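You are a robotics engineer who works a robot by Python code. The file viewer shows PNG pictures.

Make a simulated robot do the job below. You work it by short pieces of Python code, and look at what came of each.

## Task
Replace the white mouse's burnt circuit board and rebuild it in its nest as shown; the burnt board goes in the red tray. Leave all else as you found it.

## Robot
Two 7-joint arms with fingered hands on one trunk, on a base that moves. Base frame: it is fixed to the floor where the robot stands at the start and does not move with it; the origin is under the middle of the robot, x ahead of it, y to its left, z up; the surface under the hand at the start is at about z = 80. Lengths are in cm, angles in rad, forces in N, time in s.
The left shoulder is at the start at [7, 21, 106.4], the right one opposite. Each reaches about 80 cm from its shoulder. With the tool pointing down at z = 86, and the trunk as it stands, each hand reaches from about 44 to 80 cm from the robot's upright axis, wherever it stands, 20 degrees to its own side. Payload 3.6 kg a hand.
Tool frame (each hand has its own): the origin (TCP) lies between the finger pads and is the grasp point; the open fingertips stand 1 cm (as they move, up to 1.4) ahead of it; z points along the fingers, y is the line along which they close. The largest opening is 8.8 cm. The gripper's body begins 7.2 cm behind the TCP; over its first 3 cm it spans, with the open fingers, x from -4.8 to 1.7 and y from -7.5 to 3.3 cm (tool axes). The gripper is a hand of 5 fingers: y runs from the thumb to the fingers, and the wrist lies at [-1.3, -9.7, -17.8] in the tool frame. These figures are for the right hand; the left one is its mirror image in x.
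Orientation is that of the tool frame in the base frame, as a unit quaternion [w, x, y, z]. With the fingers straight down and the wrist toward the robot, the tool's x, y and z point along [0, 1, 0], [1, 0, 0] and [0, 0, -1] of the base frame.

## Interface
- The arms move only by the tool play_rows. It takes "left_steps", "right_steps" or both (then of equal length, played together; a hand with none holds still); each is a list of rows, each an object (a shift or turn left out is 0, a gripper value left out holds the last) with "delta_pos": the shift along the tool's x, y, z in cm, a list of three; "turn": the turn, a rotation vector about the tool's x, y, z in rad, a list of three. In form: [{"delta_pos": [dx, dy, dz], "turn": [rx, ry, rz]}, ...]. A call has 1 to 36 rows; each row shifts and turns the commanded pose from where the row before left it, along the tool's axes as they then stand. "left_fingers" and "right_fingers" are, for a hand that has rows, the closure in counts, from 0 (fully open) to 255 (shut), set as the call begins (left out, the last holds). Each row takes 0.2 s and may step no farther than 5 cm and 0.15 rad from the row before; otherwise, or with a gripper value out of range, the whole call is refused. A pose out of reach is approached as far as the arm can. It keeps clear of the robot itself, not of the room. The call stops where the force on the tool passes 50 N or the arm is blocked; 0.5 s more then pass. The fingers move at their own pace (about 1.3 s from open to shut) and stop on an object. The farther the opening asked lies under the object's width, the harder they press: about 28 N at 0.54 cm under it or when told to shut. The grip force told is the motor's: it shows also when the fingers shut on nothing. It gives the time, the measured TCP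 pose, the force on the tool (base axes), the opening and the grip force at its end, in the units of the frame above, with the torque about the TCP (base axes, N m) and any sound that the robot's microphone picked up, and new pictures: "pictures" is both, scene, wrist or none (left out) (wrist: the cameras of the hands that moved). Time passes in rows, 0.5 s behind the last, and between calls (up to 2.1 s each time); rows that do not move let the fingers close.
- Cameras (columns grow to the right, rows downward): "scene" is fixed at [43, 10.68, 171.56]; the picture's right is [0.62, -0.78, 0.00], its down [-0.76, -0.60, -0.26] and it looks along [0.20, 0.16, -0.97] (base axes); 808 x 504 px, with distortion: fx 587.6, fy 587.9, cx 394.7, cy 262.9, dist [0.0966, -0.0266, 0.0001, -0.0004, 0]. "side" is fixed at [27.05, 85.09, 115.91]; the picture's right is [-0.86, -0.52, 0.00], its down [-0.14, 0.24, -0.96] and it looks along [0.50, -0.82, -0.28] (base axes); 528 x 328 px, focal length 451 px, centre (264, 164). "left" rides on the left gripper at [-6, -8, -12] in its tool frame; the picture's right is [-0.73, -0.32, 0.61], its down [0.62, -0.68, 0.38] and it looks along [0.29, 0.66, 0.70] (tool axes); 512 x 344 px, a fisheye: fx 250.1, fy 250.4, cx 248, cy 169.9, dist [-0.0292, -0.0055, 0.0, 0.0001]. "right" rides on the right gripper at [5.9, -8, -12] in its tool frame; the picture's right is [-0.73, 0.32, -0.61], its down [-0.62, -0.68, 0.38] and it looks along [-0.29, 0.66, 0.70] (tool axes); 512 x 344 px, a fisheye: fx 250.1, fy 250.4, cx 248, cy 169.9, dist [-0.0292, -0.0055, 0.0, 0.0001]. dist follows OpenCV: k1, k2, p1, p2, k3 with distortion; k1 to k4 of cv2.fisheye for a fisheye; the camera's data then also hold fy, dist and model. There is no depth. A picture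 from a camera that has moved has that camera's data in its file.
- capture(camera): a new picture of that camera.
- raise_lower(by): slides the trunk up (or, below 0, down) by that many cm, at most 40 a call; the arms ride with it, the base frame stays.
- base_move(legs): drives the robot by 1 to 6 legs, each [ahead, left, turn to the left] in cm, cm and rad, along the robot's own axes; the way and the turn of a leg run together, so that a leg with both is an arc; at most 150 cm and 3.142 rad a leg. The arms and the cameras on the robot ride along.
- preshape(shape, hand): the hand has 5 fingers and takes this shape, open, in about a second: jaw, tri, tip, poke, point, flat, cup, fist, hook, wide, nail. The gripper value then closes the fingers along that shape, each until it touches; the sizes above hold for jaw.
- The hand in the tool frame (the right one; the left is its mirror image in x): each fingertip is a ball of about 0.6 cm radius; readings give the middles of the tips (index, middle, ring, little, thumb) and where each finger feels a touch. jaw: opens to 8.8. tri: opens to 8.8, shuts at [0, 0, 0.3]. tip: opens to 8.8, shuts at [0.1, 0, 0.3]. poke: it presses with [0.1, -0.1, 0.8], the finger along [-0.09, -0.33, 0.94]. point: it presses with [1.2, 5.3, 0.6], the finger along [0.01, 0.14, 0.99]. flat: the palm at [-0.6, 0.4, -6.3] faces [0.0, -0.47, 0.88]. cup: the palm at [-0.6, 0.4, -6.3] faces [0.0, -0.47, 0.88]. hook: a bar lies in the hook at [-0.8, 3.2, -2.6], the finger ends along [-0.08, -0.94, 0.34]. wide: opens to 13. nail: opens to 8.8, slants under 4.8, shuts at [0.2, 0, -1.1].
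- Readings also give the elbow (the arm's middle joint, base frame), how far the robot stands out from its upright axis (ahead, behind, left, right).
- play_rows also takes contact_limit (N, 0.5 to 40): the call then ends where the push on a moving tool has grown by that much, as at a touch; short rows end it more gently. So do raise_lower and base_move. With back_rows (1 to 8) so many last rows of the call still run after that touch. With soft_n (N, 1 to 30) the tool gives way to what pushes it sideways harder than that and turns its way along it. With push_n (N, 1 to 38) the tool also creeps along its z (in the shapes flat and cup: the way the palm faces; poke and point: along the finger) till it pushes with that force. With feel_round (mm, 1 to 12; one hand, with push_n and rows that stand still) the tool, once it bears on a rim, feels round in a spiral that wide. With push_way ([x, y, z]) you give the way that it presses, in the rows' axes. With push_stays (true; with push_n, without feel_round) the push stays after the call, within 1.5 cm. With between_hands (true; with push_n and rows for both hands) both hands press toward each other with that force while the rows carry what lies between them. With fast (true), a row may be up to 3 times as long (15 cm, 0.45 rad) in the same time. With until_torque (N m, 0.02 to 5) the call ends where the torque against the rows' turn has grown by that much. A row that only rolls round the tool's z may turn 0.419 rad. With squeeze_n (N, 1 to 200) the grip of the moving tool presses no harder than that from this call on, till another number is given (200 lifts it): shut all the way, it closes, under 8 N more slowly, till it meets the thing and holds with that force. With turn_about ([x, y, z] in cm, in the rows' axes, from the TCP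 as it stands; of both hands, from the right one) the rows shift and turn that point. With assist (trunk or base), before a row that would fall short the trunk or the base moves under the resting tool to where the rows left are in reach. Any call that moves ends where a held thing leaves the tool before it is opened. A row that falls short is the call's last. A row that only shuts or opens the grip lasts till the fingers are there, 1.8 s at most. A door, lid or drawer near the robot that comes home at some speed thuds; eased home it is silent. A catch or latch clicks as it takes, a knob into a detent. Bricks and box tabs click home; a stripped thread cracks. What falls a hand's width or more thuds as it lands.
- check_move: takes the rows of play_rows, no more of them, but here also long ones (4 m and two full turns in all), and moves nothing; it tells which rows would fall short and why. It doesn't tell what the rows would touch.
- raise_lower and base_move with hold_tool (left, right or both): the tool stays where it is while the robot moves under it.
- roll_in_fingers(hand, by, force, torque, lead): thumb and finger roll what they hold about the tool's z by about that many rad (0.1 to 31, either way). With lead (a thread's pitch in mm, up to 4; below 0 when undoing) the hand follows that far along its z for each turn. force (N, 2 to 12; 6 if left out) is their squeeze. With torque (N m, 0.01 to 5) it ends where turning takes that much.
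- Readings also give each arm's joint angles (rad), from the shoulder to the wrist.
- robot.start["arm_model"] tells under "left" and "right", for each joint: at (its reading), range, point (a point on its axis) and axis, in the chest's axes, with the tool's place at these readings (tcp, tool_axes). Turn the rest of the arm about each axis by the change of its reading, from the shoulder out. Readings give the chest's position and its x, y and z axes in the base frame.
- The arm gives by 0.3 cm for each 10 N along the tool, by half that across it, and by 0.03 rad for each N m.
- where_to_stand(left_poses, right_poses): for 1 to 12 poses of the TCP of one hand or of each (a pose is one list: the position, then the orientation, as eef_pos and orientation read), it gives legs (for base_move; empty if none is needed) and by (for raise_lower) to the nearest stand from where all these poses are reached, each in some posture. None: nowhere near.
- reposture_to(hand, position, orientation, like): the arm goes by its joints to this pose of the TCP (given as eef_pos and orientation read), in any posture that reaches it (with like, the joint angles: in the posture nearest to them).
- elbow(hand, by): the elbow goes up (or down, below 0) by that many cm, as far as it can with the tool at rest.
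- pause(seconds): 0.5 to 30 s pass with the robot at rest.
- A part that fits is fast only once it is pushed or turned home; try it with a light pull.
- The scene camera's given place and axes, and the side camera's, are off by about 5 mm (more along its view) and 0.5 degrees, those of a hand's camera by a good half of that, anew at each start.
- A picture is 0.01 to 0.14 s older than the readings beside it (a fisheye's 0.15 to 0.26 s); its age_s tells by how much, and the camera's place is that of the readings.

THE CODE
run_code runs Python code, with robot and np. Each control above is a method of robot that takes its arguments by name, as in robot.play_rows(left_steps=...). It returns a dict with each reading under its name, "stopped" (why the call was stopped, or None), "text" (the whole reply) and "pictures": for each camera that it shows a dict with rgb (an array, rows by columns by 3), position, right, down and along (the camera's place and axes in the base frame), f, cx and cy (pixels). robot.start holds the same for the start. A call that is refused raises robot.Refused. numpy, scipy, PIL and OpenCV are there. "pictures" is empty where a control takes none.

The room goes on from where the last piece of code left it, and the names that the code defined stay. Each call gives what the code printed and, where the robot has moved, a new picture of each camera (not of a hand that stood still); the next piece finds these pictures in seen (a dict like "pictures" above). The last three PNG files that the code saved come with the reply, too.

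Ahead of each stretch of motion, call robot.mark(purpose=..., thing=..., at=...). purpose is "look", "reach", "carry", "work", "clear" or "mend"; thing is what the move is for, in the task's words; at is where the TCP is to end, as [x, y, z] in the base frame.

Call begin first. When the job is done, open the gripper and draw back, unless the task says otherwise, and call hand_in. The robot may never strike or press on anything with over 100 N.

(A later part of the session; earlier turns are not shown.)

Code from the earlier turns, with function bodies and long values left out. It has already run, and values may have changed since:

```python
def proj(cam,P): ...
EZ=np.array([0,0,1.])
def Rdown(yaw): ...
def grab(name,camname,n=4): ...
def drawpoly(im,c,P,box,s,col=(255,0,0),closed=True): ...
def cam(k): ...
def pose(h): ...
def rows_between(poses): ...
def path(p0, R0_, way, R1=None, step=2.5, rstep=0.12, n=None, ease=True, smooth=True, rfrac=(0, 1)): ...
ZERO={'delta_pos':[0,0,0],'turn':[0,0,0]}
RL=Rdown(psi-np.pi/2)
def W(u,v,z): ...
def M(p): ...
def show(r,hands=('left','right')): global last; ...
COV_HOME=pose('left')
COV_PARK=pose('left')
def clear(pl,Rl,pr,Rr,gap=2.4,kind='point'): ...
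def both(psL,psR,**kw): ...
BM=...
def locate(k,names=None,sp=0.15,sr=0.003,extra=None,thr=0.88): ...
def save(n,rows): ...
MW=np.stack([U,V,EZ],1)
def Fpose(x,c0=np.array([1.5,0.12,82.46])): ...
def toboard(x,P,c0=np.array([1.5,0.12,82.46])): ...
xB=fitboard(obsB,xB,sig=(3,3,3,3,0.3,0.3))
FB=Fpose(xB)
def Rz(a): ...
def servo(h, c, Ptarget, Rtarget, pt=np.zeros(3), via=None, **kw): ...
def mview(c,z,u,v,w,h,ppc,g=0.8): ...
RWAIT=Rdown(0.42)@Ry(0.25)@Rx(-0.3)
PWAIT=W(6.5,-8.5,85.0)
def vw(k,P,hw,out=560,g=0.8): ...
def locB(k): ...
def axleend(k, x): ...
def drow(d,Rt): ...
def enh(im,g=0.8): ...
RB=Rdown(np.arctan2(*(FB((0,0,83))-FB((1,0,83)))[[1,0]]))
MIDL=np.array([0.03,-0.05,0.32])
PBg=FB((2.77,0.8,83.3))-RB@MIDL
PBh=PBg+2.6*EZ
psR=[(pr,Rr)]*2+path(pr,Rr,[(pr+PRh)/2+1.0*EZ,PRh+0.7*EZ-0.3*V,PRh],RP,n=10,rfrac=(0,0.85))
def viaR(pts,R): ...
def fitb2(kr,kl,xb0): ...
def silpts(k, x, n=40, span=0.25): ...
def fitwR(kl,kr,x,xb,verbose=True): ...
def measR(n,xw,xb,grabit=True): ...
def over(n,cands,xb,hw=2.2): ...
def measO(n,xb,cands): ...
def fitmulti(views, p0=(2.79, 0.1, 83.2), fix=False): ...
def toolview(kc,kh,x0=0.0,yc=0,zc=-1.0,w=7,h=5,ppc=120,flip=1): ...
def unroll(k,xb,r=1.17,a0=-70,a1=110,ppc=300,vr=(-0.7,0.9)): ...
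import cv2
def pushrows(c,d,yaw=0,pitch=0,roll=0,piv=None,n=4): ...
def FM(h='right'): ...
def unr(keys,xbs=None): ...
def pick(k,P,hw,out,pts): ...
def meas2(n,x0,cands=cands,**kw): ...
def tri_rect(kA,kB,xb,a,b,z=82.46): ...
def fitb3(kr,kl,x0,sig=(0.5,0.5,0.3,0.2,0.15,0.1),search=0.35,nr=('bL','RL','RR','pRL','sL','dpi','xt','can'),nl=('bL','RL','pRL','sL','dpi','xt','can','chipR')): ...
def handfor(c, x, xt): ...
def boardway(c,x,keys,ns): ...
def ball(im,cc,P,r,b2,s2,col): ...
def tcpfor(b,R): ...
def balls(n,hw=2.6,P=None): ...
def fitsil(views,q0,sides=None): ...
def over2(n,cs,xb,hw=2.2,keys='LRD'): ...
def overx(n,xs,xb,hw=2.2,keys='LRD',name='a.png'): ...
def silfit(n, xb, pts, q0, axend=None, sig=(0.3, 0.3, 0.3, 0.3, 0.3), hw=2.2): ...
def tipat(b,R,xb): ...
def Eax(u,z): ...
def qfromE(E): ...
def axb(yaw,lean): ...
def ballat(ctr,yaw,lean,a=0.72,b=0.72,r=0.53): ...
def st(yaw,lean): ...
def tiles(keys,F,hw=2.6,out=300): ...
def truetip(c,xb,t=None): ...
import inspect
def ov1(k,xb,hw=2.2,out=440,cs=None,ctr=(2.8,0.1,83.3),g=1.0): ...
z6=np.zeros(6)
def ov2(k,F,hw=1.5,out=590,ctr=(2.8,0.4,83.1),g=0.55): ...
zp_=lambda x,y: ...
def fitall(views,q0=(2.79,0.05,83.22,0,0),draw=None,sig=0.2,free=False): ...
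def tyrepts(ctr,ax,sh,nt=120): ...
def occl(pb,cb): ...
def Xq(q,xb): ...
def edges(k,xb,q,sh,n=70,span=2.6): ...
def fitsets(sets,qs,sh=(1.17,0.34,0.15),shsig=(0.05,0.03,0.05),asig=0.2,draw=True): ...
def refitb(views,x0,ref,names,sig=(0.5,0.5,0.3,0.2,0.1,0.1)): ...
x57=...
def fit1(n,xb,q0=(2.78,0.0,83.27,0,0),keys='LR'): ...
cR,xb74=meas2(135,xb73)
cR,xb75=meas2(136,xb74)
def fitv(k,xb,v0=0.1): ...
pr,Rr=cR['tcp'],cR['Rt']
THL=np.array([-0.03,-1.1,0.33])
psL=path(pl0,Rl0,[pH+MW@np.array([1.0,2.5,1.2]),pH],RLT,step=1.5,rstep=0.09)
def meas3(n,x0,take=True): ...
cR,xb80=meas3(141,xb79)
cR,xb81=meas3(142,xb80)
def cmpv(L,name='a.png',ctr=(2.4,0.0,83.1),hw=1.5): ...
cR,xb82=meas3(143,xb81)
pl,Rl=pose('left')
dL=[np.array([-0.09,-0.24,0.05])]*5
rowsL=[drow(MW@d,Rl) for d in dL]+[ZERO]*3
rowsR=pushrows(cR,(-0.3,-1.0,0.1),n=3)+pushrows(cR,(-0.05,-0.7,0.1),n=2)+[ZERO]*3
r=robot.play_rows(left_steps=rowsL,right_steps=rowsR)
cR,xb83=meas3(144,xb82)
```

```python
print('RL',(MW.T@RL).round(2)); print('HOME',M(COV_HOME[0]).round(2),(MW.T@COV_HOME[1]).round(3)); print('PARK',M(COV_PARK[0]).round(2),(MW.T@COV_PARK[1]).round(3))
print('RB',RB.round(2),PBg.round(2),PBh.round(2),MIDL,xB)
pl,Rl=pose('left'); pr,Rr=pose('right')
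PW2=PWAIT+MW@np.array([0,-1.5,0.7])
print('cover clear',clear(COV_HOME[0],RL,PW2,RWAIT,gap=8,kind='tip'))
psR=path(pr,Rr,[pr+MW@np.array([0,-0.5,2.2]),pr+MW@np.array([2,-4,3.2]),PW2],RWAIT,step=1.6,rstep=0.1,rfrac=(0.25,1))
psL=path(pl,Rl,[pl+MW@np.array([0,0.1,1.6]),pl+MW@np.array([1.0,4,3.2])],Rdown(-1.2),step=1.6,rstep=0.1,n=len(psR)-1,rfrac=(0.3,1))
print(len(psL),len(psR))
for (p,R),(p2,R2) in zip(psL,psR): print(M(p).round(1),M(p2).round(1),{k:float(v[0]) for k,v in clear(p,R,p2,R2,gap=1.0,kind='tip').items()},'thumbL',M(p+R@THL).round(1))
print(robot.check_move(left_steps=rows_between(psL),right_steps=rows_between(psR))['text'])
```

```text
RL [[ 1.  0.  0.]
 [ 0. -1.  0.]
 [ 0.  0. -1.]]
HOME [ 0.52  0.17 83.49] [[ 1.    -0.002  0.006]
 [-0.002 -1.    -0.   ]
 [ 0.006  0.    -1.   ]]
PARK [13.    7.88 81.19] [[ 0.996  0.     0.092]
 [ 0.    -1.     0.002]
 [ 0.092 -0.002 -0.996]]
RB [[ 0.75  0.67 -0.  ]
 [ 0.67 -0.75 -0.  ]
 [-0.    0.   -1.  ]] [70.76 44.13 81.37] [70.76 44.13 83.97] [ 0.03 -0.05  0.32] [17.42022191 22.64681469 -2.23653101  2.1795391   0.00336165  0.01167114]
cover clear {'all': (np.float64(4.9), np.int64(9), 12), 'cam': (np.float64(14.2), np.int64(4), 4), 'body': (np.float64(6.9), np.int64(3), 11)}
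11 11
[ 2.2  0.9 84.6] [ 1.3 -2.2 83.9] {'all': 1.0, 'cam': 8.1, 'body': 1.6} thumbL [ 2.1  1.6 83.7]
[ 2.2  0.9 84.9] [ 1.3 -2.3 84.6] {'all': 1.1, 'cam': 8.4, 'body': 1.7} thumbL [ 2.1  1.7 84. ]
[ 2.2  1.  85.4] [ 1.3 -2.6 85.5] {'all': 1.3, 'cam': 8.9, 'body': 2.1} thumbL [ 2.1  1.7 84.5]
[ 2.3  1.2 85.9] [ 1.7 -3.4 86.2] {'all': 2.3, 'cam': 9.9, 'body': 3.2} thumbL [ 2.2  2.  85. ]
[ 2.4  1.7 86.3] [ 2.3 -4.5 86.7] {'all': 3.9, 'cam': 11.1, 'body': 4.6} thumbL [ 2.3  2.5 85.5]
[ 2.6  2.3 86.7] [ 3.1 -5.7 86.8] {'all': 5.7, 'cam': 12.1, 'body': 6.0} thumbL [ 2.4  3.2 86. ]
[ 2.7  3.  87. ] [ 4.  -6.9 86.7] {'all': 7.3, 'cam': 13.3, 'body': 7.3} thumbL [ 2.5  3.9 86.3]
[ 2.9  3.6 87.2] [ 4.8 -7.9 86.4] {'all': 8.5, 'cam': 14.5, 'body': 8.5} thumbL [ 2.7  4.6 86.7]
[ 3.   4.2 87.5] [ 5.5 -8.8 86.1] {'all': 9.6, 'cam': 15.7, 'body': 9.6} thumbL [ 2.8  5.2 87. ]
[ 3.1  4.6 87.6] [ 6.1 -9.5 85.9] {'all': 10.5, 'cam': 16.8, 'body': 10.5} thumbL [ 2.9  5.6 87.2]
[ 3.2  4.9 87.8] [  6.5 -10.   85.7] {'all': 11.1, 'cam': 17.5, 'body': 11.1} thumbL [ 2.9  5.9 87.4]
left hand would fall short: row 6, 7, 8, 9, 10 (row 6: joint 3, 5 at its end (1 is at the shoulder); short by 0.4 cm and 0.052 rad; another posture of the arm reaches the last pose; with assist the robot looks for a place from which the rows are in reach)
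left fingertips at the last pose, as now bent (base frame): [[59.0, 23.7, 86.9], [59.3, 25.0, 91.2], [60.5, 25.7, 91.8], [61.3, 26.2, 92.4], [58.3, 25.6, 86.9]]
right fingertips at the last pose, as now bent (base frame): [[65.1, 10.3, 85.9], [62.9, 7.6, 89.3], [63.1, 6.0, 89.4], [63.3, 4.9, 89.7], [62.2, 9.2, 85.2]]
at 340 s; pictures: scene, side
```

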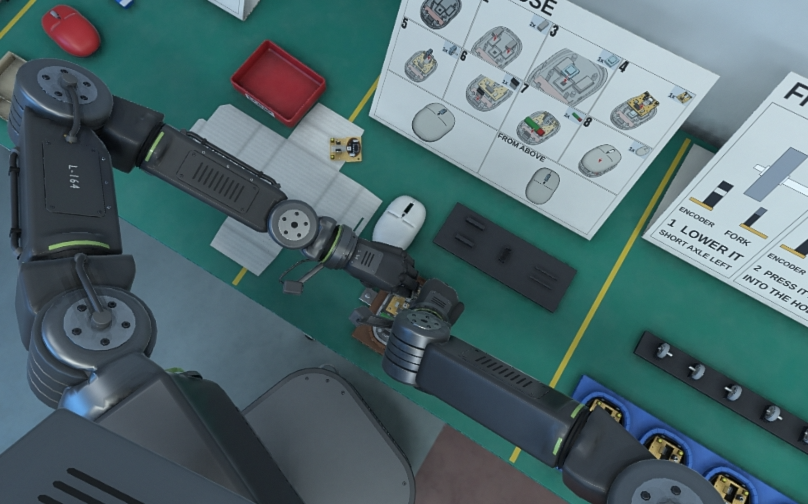

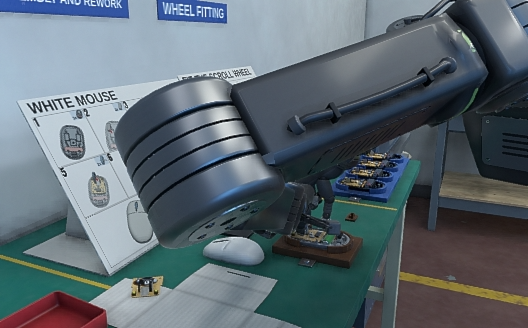

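```python
for tgt,yaw in (((6.8,7.1,87.5),-1.33),((7,8,88),-1.45),((8,9,88),-1.4)):
    psL=path(pl,Rl,[pl+MW@np.array([0,0.1,1.6]),pl+MW@np.array([2.0,3,2.8]),W(*tgt)],Rdown(yaw),step=1.6,rstep=0.1,n=len(psR)-1,rfrac=(0.25,1))
    print(tgt,robot.check_move(left_steps=rows_between(psL))['text'].split('\n')[0])
    p2=path(W(*tgt),Rdown(yaw),[PBh+np.array([-3,-6,3]),PBh],RB,step=3,rstep=0.1)
    print('   on to the burnt board:',robot.check_move(left_steps=rows_between(psL+p2[1:]))['text'].split('\n')[0])
```

```text
(6.8, 7.1, 87.5) left hand would fall short: row 6, 7, 8, 9, 10 (row 6: joint 3, 5 at its end (1 is at the shoulder); short by 1.0 cm and 0.07 rad; another posture of the arm reaches the last pose; with assist the robot looks for a place from which the rows are in reach)
   on to the burnt board: left hand would fall short: row 6, 7, 8, 9, 10 (row 6: joint 3, 5 at its end (1 is at the shoulder); short by 1.0 cm and 0.07 rad; another posture of the arm reaches the last pose; with assist the robot looks for a place from which the rows are in reach)
(7, 8, 88) every row is in reach
   on to the burnt board: every row is in reach
(8, 9, 88) every row is in reach
   on to the burnt board: every row is in reach
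at 340 s; pictures: scene, side
```

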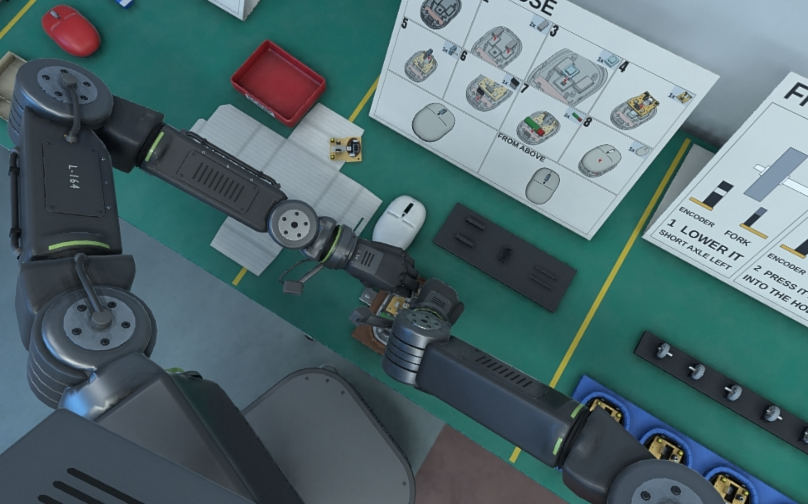

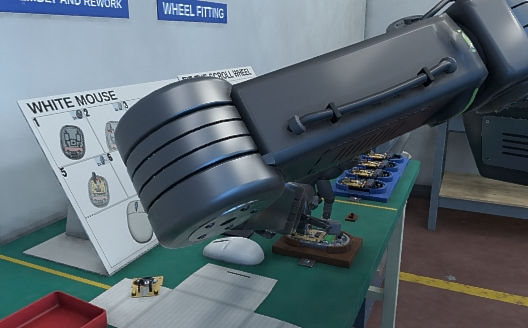

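```python
psL=path(pl,Rl,[pl+MW@np.array([0,0.1,1.6]),pl+MW@np.array([2.0,3,2.8]),W(7,8,88)],Rdown(-1.45),step=1.6,rstep=0.1,n=len(psR)-1,rfrac=(0.25,1))
robot.mark(purpose="clear",thing="scroll wheel",at=[float(a) for a in psL[-1][0]])
r=both(psL,psR)
grab('L145','left',n=8); grab('R145','right',n=8); grab('D145','side',n=6); locate('L145'); cR=locate('R145')
xb84=refitb(['R145','L145'],xb75,{'R145':('R59',x57),'L145':('L135',xb74)},['bL','bR','RL','RR','pRL','pFR','sL','sR','dpi','xt','can','chipR'])
q=fit1(145,xb84,q0=(2.78,0.09,83.27,0,0)); print('v',fitv('R145',xb84),fitv('L145',xb84))
k='R145'; cc=cam(k); ae=axleend(k,np.r_[Fpose(xb84)((2.775,0.12,83.275)),0.12+xb84[3],0]); vs=np.linspace(-1.6,-0.8,81); print('axle end',vs[np.argmin([np.linalg.norm(proj(cc,Fpose(xb84)((2.775,v,83.275)))[0]-ae) for v in vs])])
cmpv([('L16',z6),('R145',xb84),('L145',xb84),('L135',xb74)],'a.png',ctr=(2.8,-0.1,83.3),hw=1.8)
save('b.png',[[mview(cam(k),82.3,0,0.0,8,12.5,74) for k in ('L15','R145','L145')]])
```

```text
t 344.4 stopped: None
  left [62.13, 28.15, 87.49] M [ 7.15  8.54 87.49] [-0.003, 0.998, 0.061, -0.003] F [0.3, -0.7, -0.3] T [0.01, 0.02, 0.02] gap 1.03 grip 0.1 q [1.354, 1.293, -1.662, 2.169, 1.627, -0.763, -0.461]
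  right [63.84, 9.66, 85.81] M [  6.64 -10.03  85.81] [-0.024, 0.552, 0.812, 0.19] F [0.4, 0.1, 0.4] T [0.01, -0.03, -0.02] gap 1.91 grip 0.1 q [1.264, 0.682, -1.772, 2.089, -2.861, 0.712, -1.682]
L145 10 med 0.27 corr [ 0.013  0.019 -0.143 -0.002 -0.002  0.003] sd [0.02 0.01 0.03] tcp M [ 7.17  8.55 87.35]
R145 22 med 0.12 corr [-0.05  -0.019 -0.175 -0.001  0.002 -0.   ] sd [0.01 0.01 0.03] tcp M [  6.52 -10.1   85.76]
board [-0.045  0.074 -0.007  0.     0.003  0.002] sd [0.006 0.007 0.008 0.003 0.004 0.005] res 1.73 {'R145': ['bR', 'RL', 'RR', 'pRL', 'pFR', 'sL', 'sR', 'dpi', 'xt', 'can', 'chipR'], 'L145': ['bL', 'bR', 'RL', 'RR', 'pRL', 'pFR', 'sL', 'sR', 'dpi', 'xt', 'can', 'chipR']}
145 [ 2.78  0.17 83.27  0.08 -0.02] n [37, 37] rms 0.36 stub [ 2.72  0.92 83.25] fork [ 2.85 -0.65 83.29] xb [-0.05  0.07 -0.01  0.    0.    0.  ]
v (np.float64(0.14004934970971825), 36, np.float64(0.3406677340505337)) (np.float64(0.17758966379321187), 36, np.float64(0.5318114970237636))
axle end -1.05
at 344 s; pictures: scene, right, left, side, a.png, b.png
```

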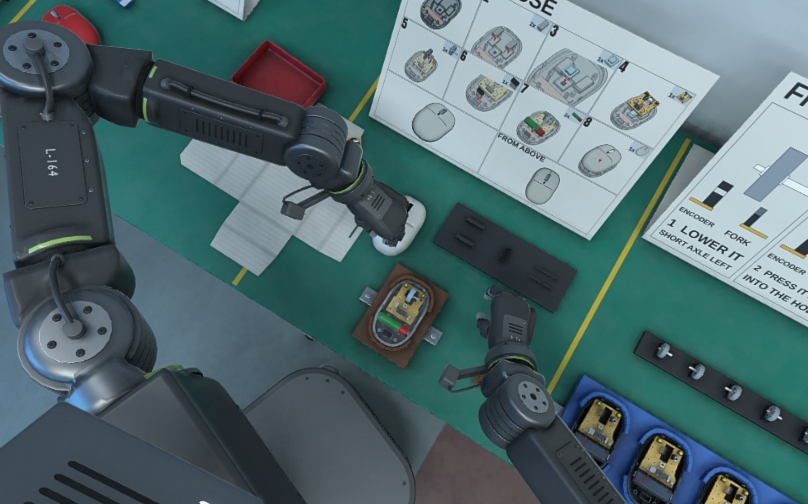

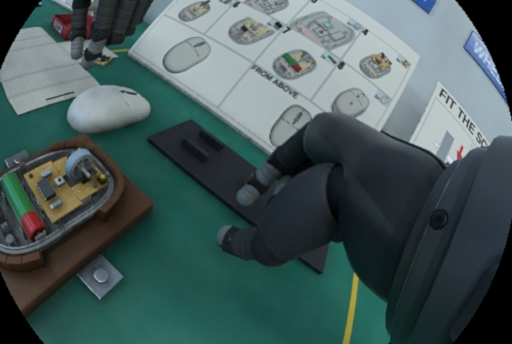

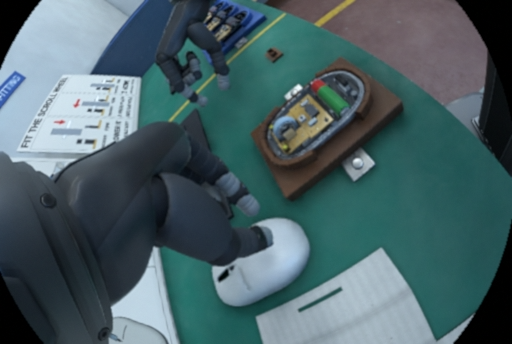

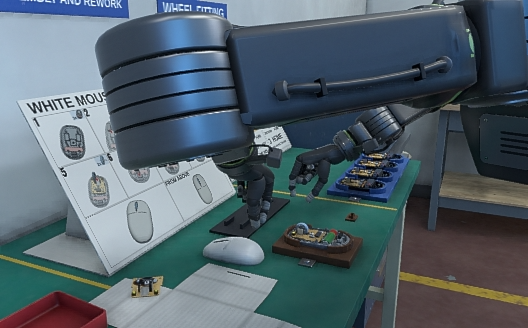

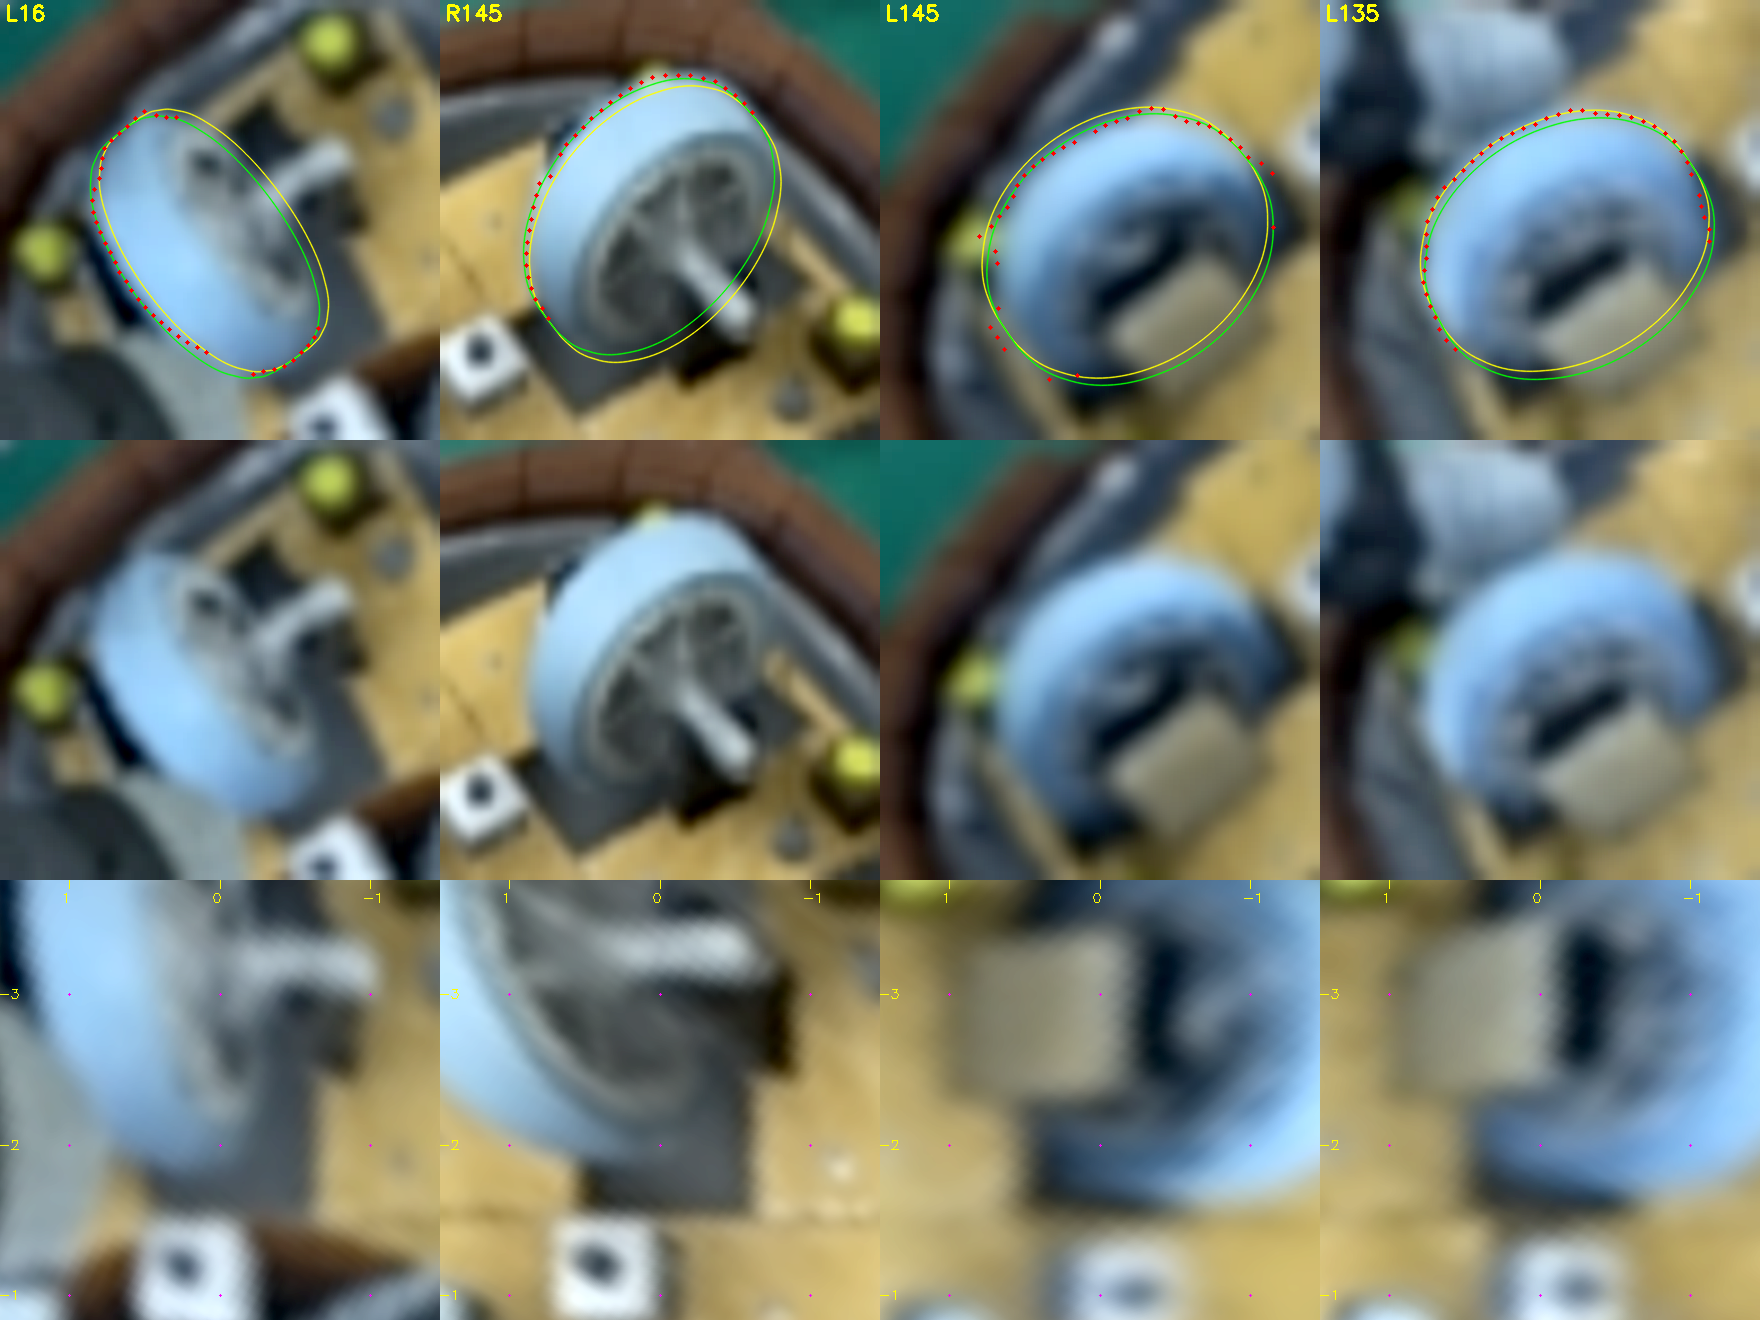

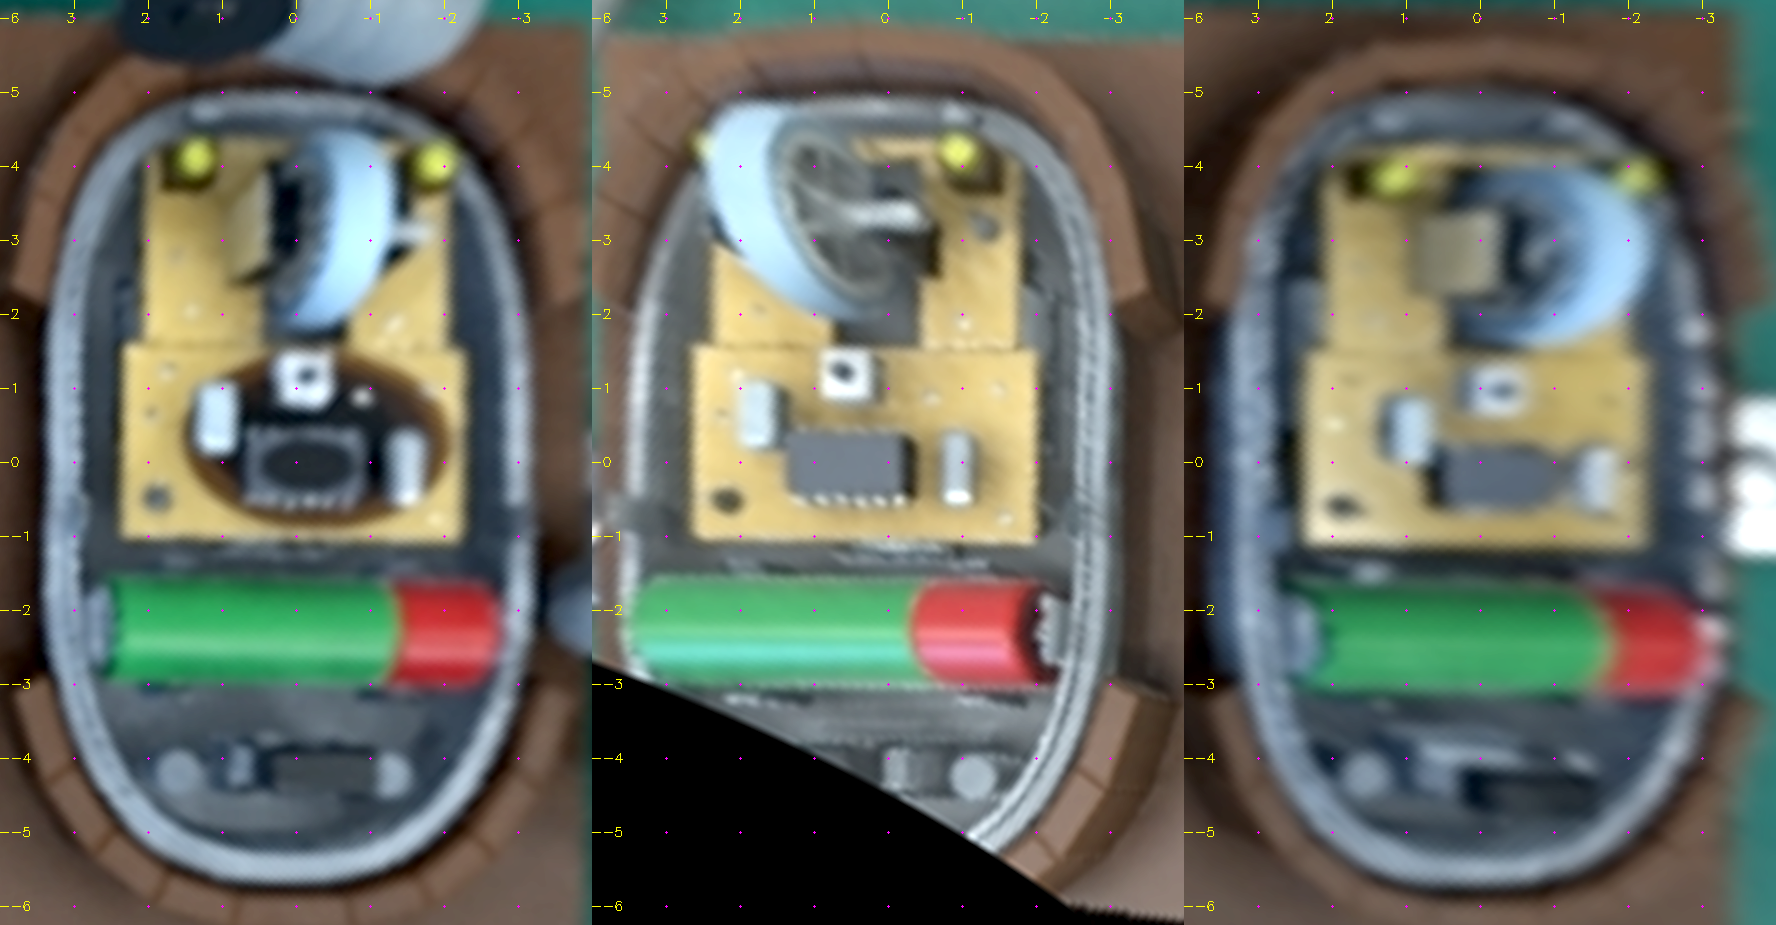

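```python
pl,Rl=pose('left')
ps=path(pl,Rl,[PBh+np.array([-2,-4,2.5]),PBh],RB,step=3,rstep=0.11)
print(len(ps),robot.check_move(left_steps=rows_between(ps))['text'].split('\n')[0])
robot.mark(purpose="reach",thing="burnt circuit board",at=[float(a) for a in PBg])
r=robot.play_rows(left_steps=rows_between(ps),left_fingers=200); show(r,('left',)); print(last['left_fingertips'])
grab('L146','left',n=8); grab('D146','side',n=4); grab('S146','scene',n=4)
cL=locB('L146')
tl=[cL['tcp']+cL['Rt']@np.array(last['left_fingertips'][i]) for i in (0,4)]; print([toboard(xB,t).round(2) for t in tl])
row=[]
for k in ('L146','D146'):
    cc,b2,s2,im=vw(k,FB((2.3,0.4,84.2)),4.2,850,0.9); im=np.ascontiguousarray(enh(im,0.9))[:850,:850].copy()
    for t in tl: ball(im,cc,t,0.57,b2,s2,(255,0,0))
    drawpoly(im,cc,[FB(p) for p in ((2.33,0.62,83.63),(3.21,0.62,83.63),(3.21,1.05,83.63),(2.33,1.05,83.63))],b2,s2,(0,255,255))
    drawpoly(im,cc,[FB(BM[n]) for n in ('RR','RL','sL','FL','FR','sR')],b2,s2,(0,255,0)); row.append(im)
save('a.png',[row])
```

```text
10 every row is in reach
t 346.8 stopped: None
  left [70.62, 44.03, 83.9] M [17.48 23.28 83.9 ] [0.002, 0.934, 0.357, 0.0] F [0.8, -0.3, -0.3] T [0.0, 0.0, -0.01] gap 1.87 grip 0.1 q [1.232, 1.513, -1.641, 1.878, 1.672, -0.565, -0.389]
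[[-0.02, 1.54, 0.22], [0.66, -0.22, -4.08], [2.12, -0.57, -4.55], [3.04, -0.71, -5.22], [0.01, -1.68, 0.37]]
L146 17 med 0.08 corr [ 0.007  0.028  0.067 -0.003  0.001  0.004] sd [0.02 0.01 0.02] tcp M [17.49 23.31 83.97]
L146 29 med 0.31 corr [-0.041  0.004  0.018 -0.003 -0.002  0.006] sd [0.01 0.01 0.02] tcp M [17.44 23.29 83.92]
{'bR': [0.3, 0.0], 'bL': [0.8, -1.0], 'pRL': [-0.3, 0.1], 'RL': [-0.2, 0.3], 'sL': [0.1, -0.2], 'dpi': [0.2, 0.7]}
[array([ 1.19,  1.05, 85.94]), array([ 4.41,  1.05, 85.8 ])]
at 347 s; pictures: scene, left, side, a.png
```

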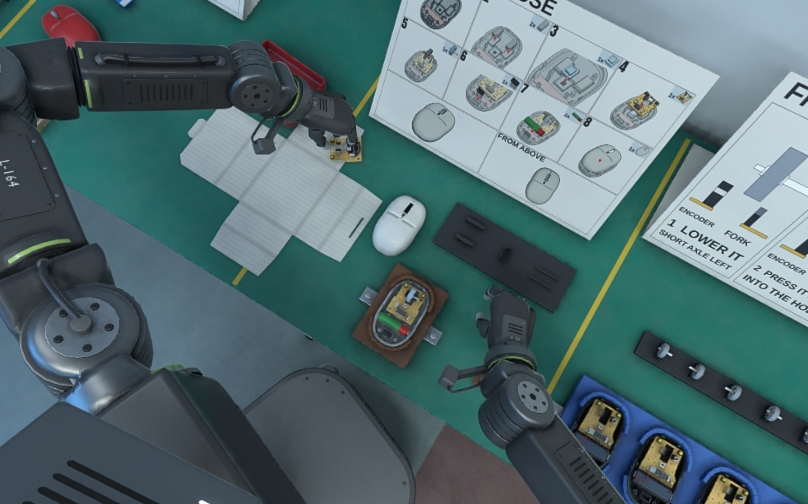

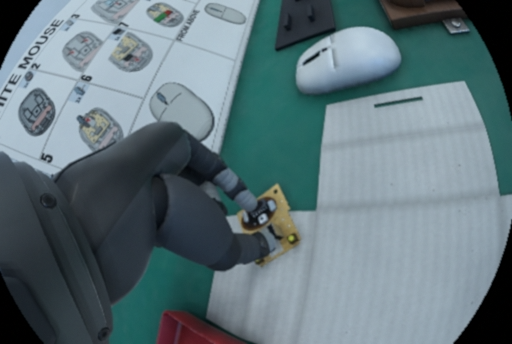

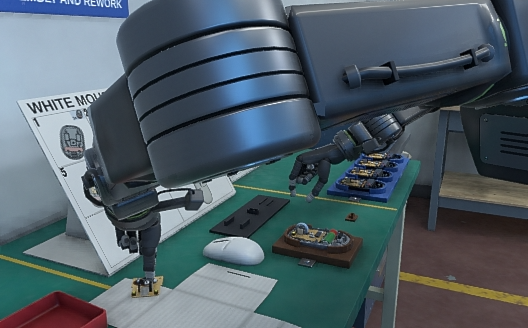

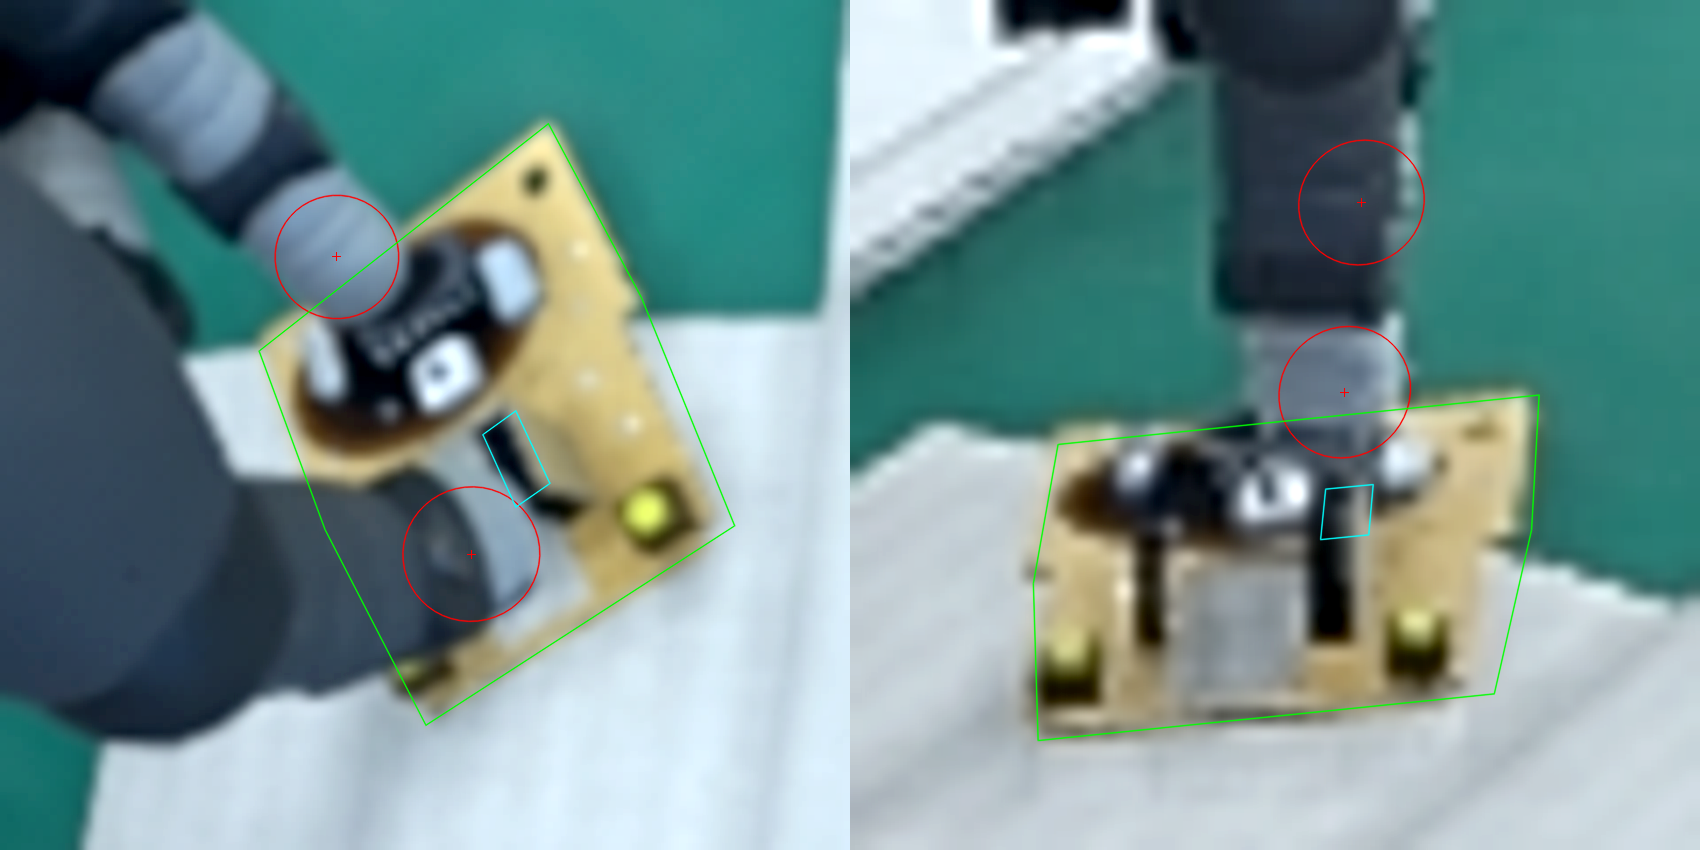

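```python
pl,Rl=pose('left'); ev=FB((0,1,82))-FB((0,0,82)); eu=FB((1,0,82))-FB((0,0,82))
d=-0.14*ev-0.03*eu+np.array([0,0,-2.5])
ps=path(pl,Rl,[pl+d*np.array([1,1,0.4]),pl+d],Rl,step=0.7)
robot.mark(purpose="reach",thing="burnt circuit board",at=[float(a) for a in pl+d])
r=robot.play_rows(left_steps=rows_between(ps),contact_limit=4); show(r,('left',))
def lookB(n,F=None):
    F=F or FB
    grab('L%d'%n,'left',n=6); grab('D%d'%n,'side',n=4); c=locate('L%d'%n)
    tl=[c['tcp']+c['Rt']@np.array(last['left_fingertips'][i]) for i in (0,4)]; print([toboard(xB,t).round(2) for t in tl])
    row=[]
    for k in ('L%d'%n,'D%d'%n):
        cc,b2,s2,im=vw(k,c['tcp']-0.5*EZ,4.2,850,0.9); im=np.ascontiguousarray(enh(im,0.9))[:850,:850].copy()
        for t in tl: ball(im,cc,t,0.57,b2,s2,(255,0,0))
        drawpoly(im,cc,[F(BM[n]) for n in ('RR','RL','sL','FL','FR','sR')],b2,s2,(0,255,0)); row.append(im)
    save('a.png',[row]); return c
cL=lookB(147)
```

```text
t 348.3 stopped: None
  left [70.81, 44.09, 81.56] M [17.68 23.32 81.56] [0.002, 0.934, 0.357, 0.0] F [0.4, -0.7, 1.3] T [-0.02, -0.04, -0.04] gap 1.88 grip 0.0 q [1.185, 1.478, -1.66, 1.829, 1.686, -0.504, -0.428]
  | left_touch: [[0.39, 1.61, 0.97], -, -, -, -]
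L147 15 med 0.14 corr [-0.003  0.111  0.079 -0.003  0.     0.004] sd [0.02 0.01 0.02] tcp M [17.69 23.43 81.64]
[array([ 1.19,  0.77, 83.66]), array([ 4.41,  0.75, 83.53])]
at 348 s; pictures: scene, left, side, a.png
```

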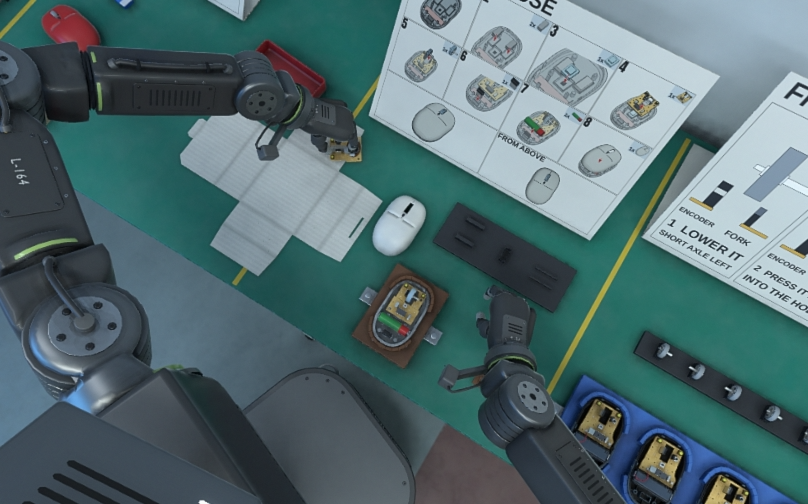

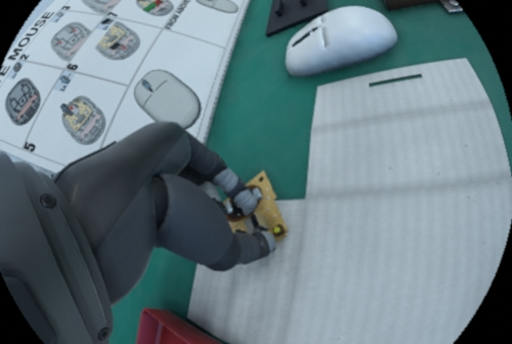

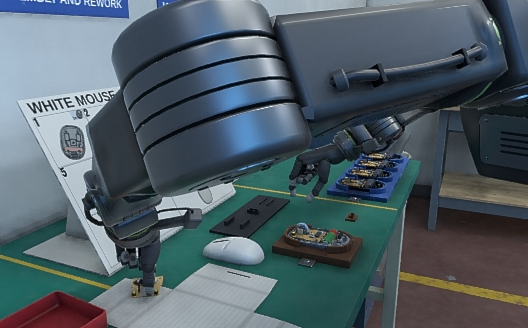

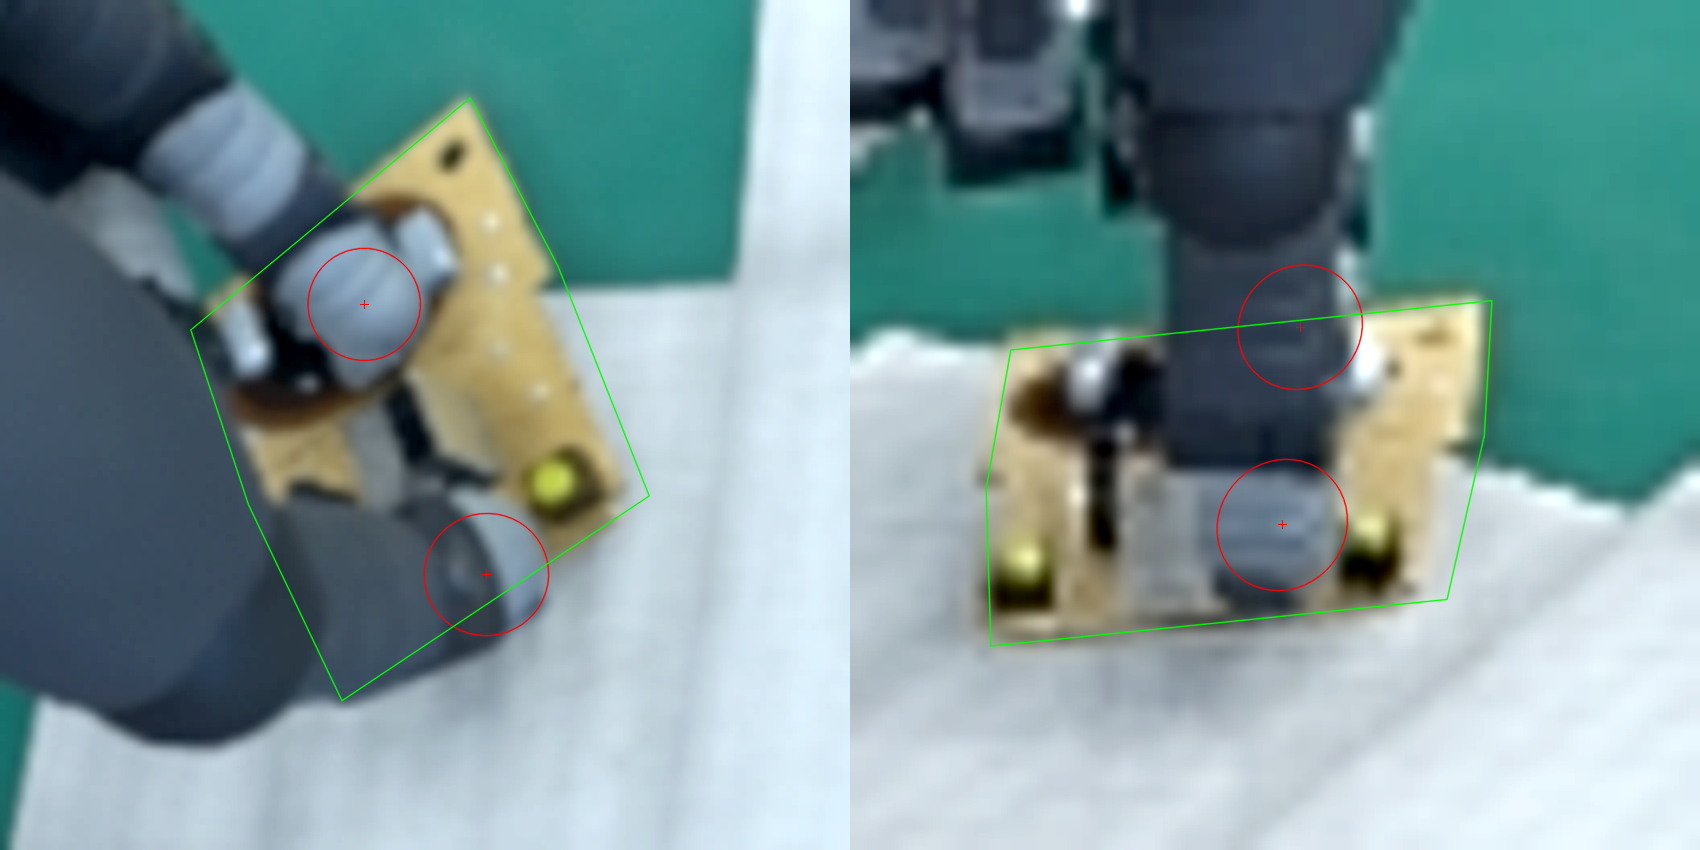

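```python
pl,Rl=pose('left')
rows=[drow(0.1*ev+0.02*EZ,Rl),drow(0.09*ev-0.04*EZ,Rl),drow(-0.1*EZ,Rl)]
robot.mark(purpose="reach",thing="burnt circuit board",at=[float(a) for a in pl+0.19*ev-0.12*EZ])
r=robot.play_rows(left_steps=rows,left_fingers=214); show(r,('left',))
grab('D148','side',n=4); pl,Rl=pose('left')
cc,b2,s2,im=vw('D148',FB((2.8,0.4,83.3)),4.2,850,0.9); im=np.ascontiguousarray(enh(im,0.9))[:850,:850].copy()
cc2,b3,s3,im2=vw('D146',FB((2.8,0.4,83.3)),4.2,850,0.9); im2=np.ascontiguousarray(enh(im2,0.9))[:850,:850].copy()
for i_ in (im,im2):
    for x in range(400,560,40): cv2.line(i_,(x,300),(x,700),(255,255,0),1)
save('a.png',[[im,im2]])
```

```text
t 349.5 stopped: None
  left [70.73, 44.12, 81.32] M [17.6  23.36 81.32] [0.002, 0.934, 0.357, 0.001] F [0.6, 0.2, 1.7] T [0.01, 0.0, -0.04] gap 1.34 grip 3.5 q [1.183, 1.477, -1.662, 1.834, 1.676, -0.499, -0.419]
  | left_touch: [[-0.07, 0.67, 0.26], -, -, -, [-0.12, -0.44, 0.16]]
at 350 s; pictures: scene, left, side, a.png
```

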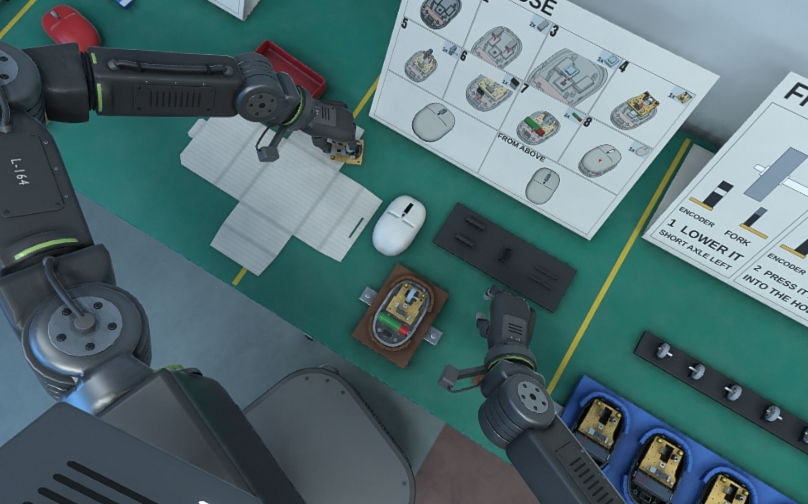

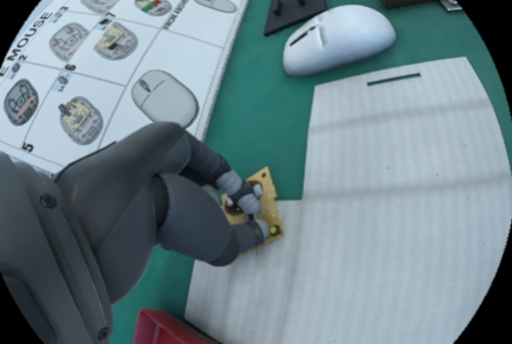

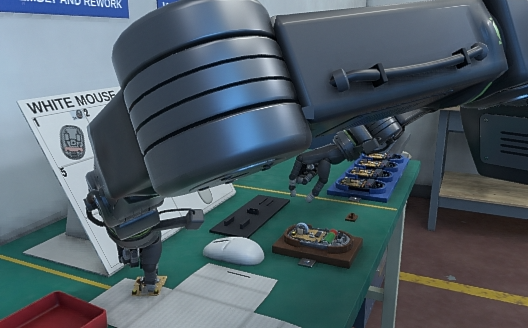

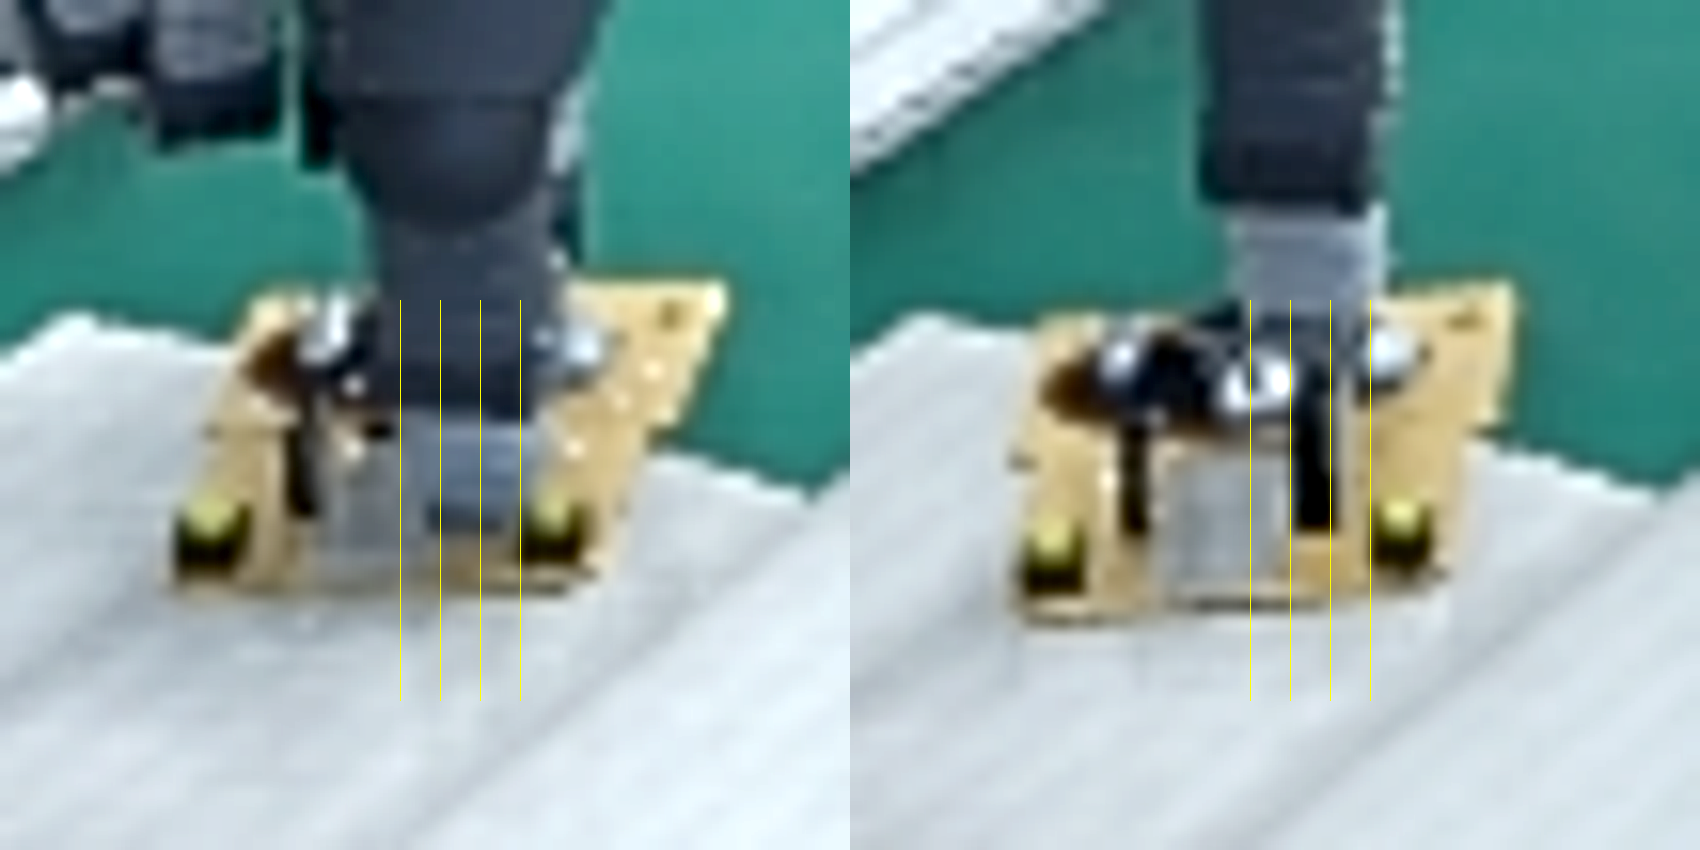

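```python
pl,Rl=pose('left')
robot.mark(purpose="carry",thing="burnt circuit board",at=[float(a) for a in pl+1.2*EZ])
r=robot.play_rows(left_steps=[ZERO]*3+[drow(h*EZ,Rl) for h in (0.2,0.3,0.35,0.35)],left_fingers=255,squeeze_n=6); show(r,('left',)); print(last['left_fingertips'])
cL=lookB(149)
```

```text
t 351.4 stopped: None
  left [70.76, 43.98, 82.59] M [17.62 23.22 82.59] [0.002, 0.934, 0.357, 0.001] F [-0.1, 0.3, 0.4] T [-0.01, 0.02, 0.0] gap 1.18 grip 6.5 q [1.197, 1.492, -1.644, 1.855, 1.67, -0.529, -0.401]
  | left_touch: [[-0.08, 0.64, 0.17], -, -, -, [-0.05, -0.3, 0.2]]
[[-0.08, 1.0, 0.18], [0.74, -0.19, -4.9], [2.12, -0.37, -5.53], [3.09, -0.35, -5.92], [-0.08, -0.86, 0.2]]
L149 17 med 0.12 corr [-0.071  0.036 -0.168 -0.003  0.001  0.004] sd [0.01 0.01 0.02] tcp M [17.55 23.26 82.42]
[array([ 1.67,  1.04, 84.48]), array([ 3.53,  1.05, 84.47])]
at 351 s; pictures: scene, left, side, a.png
```

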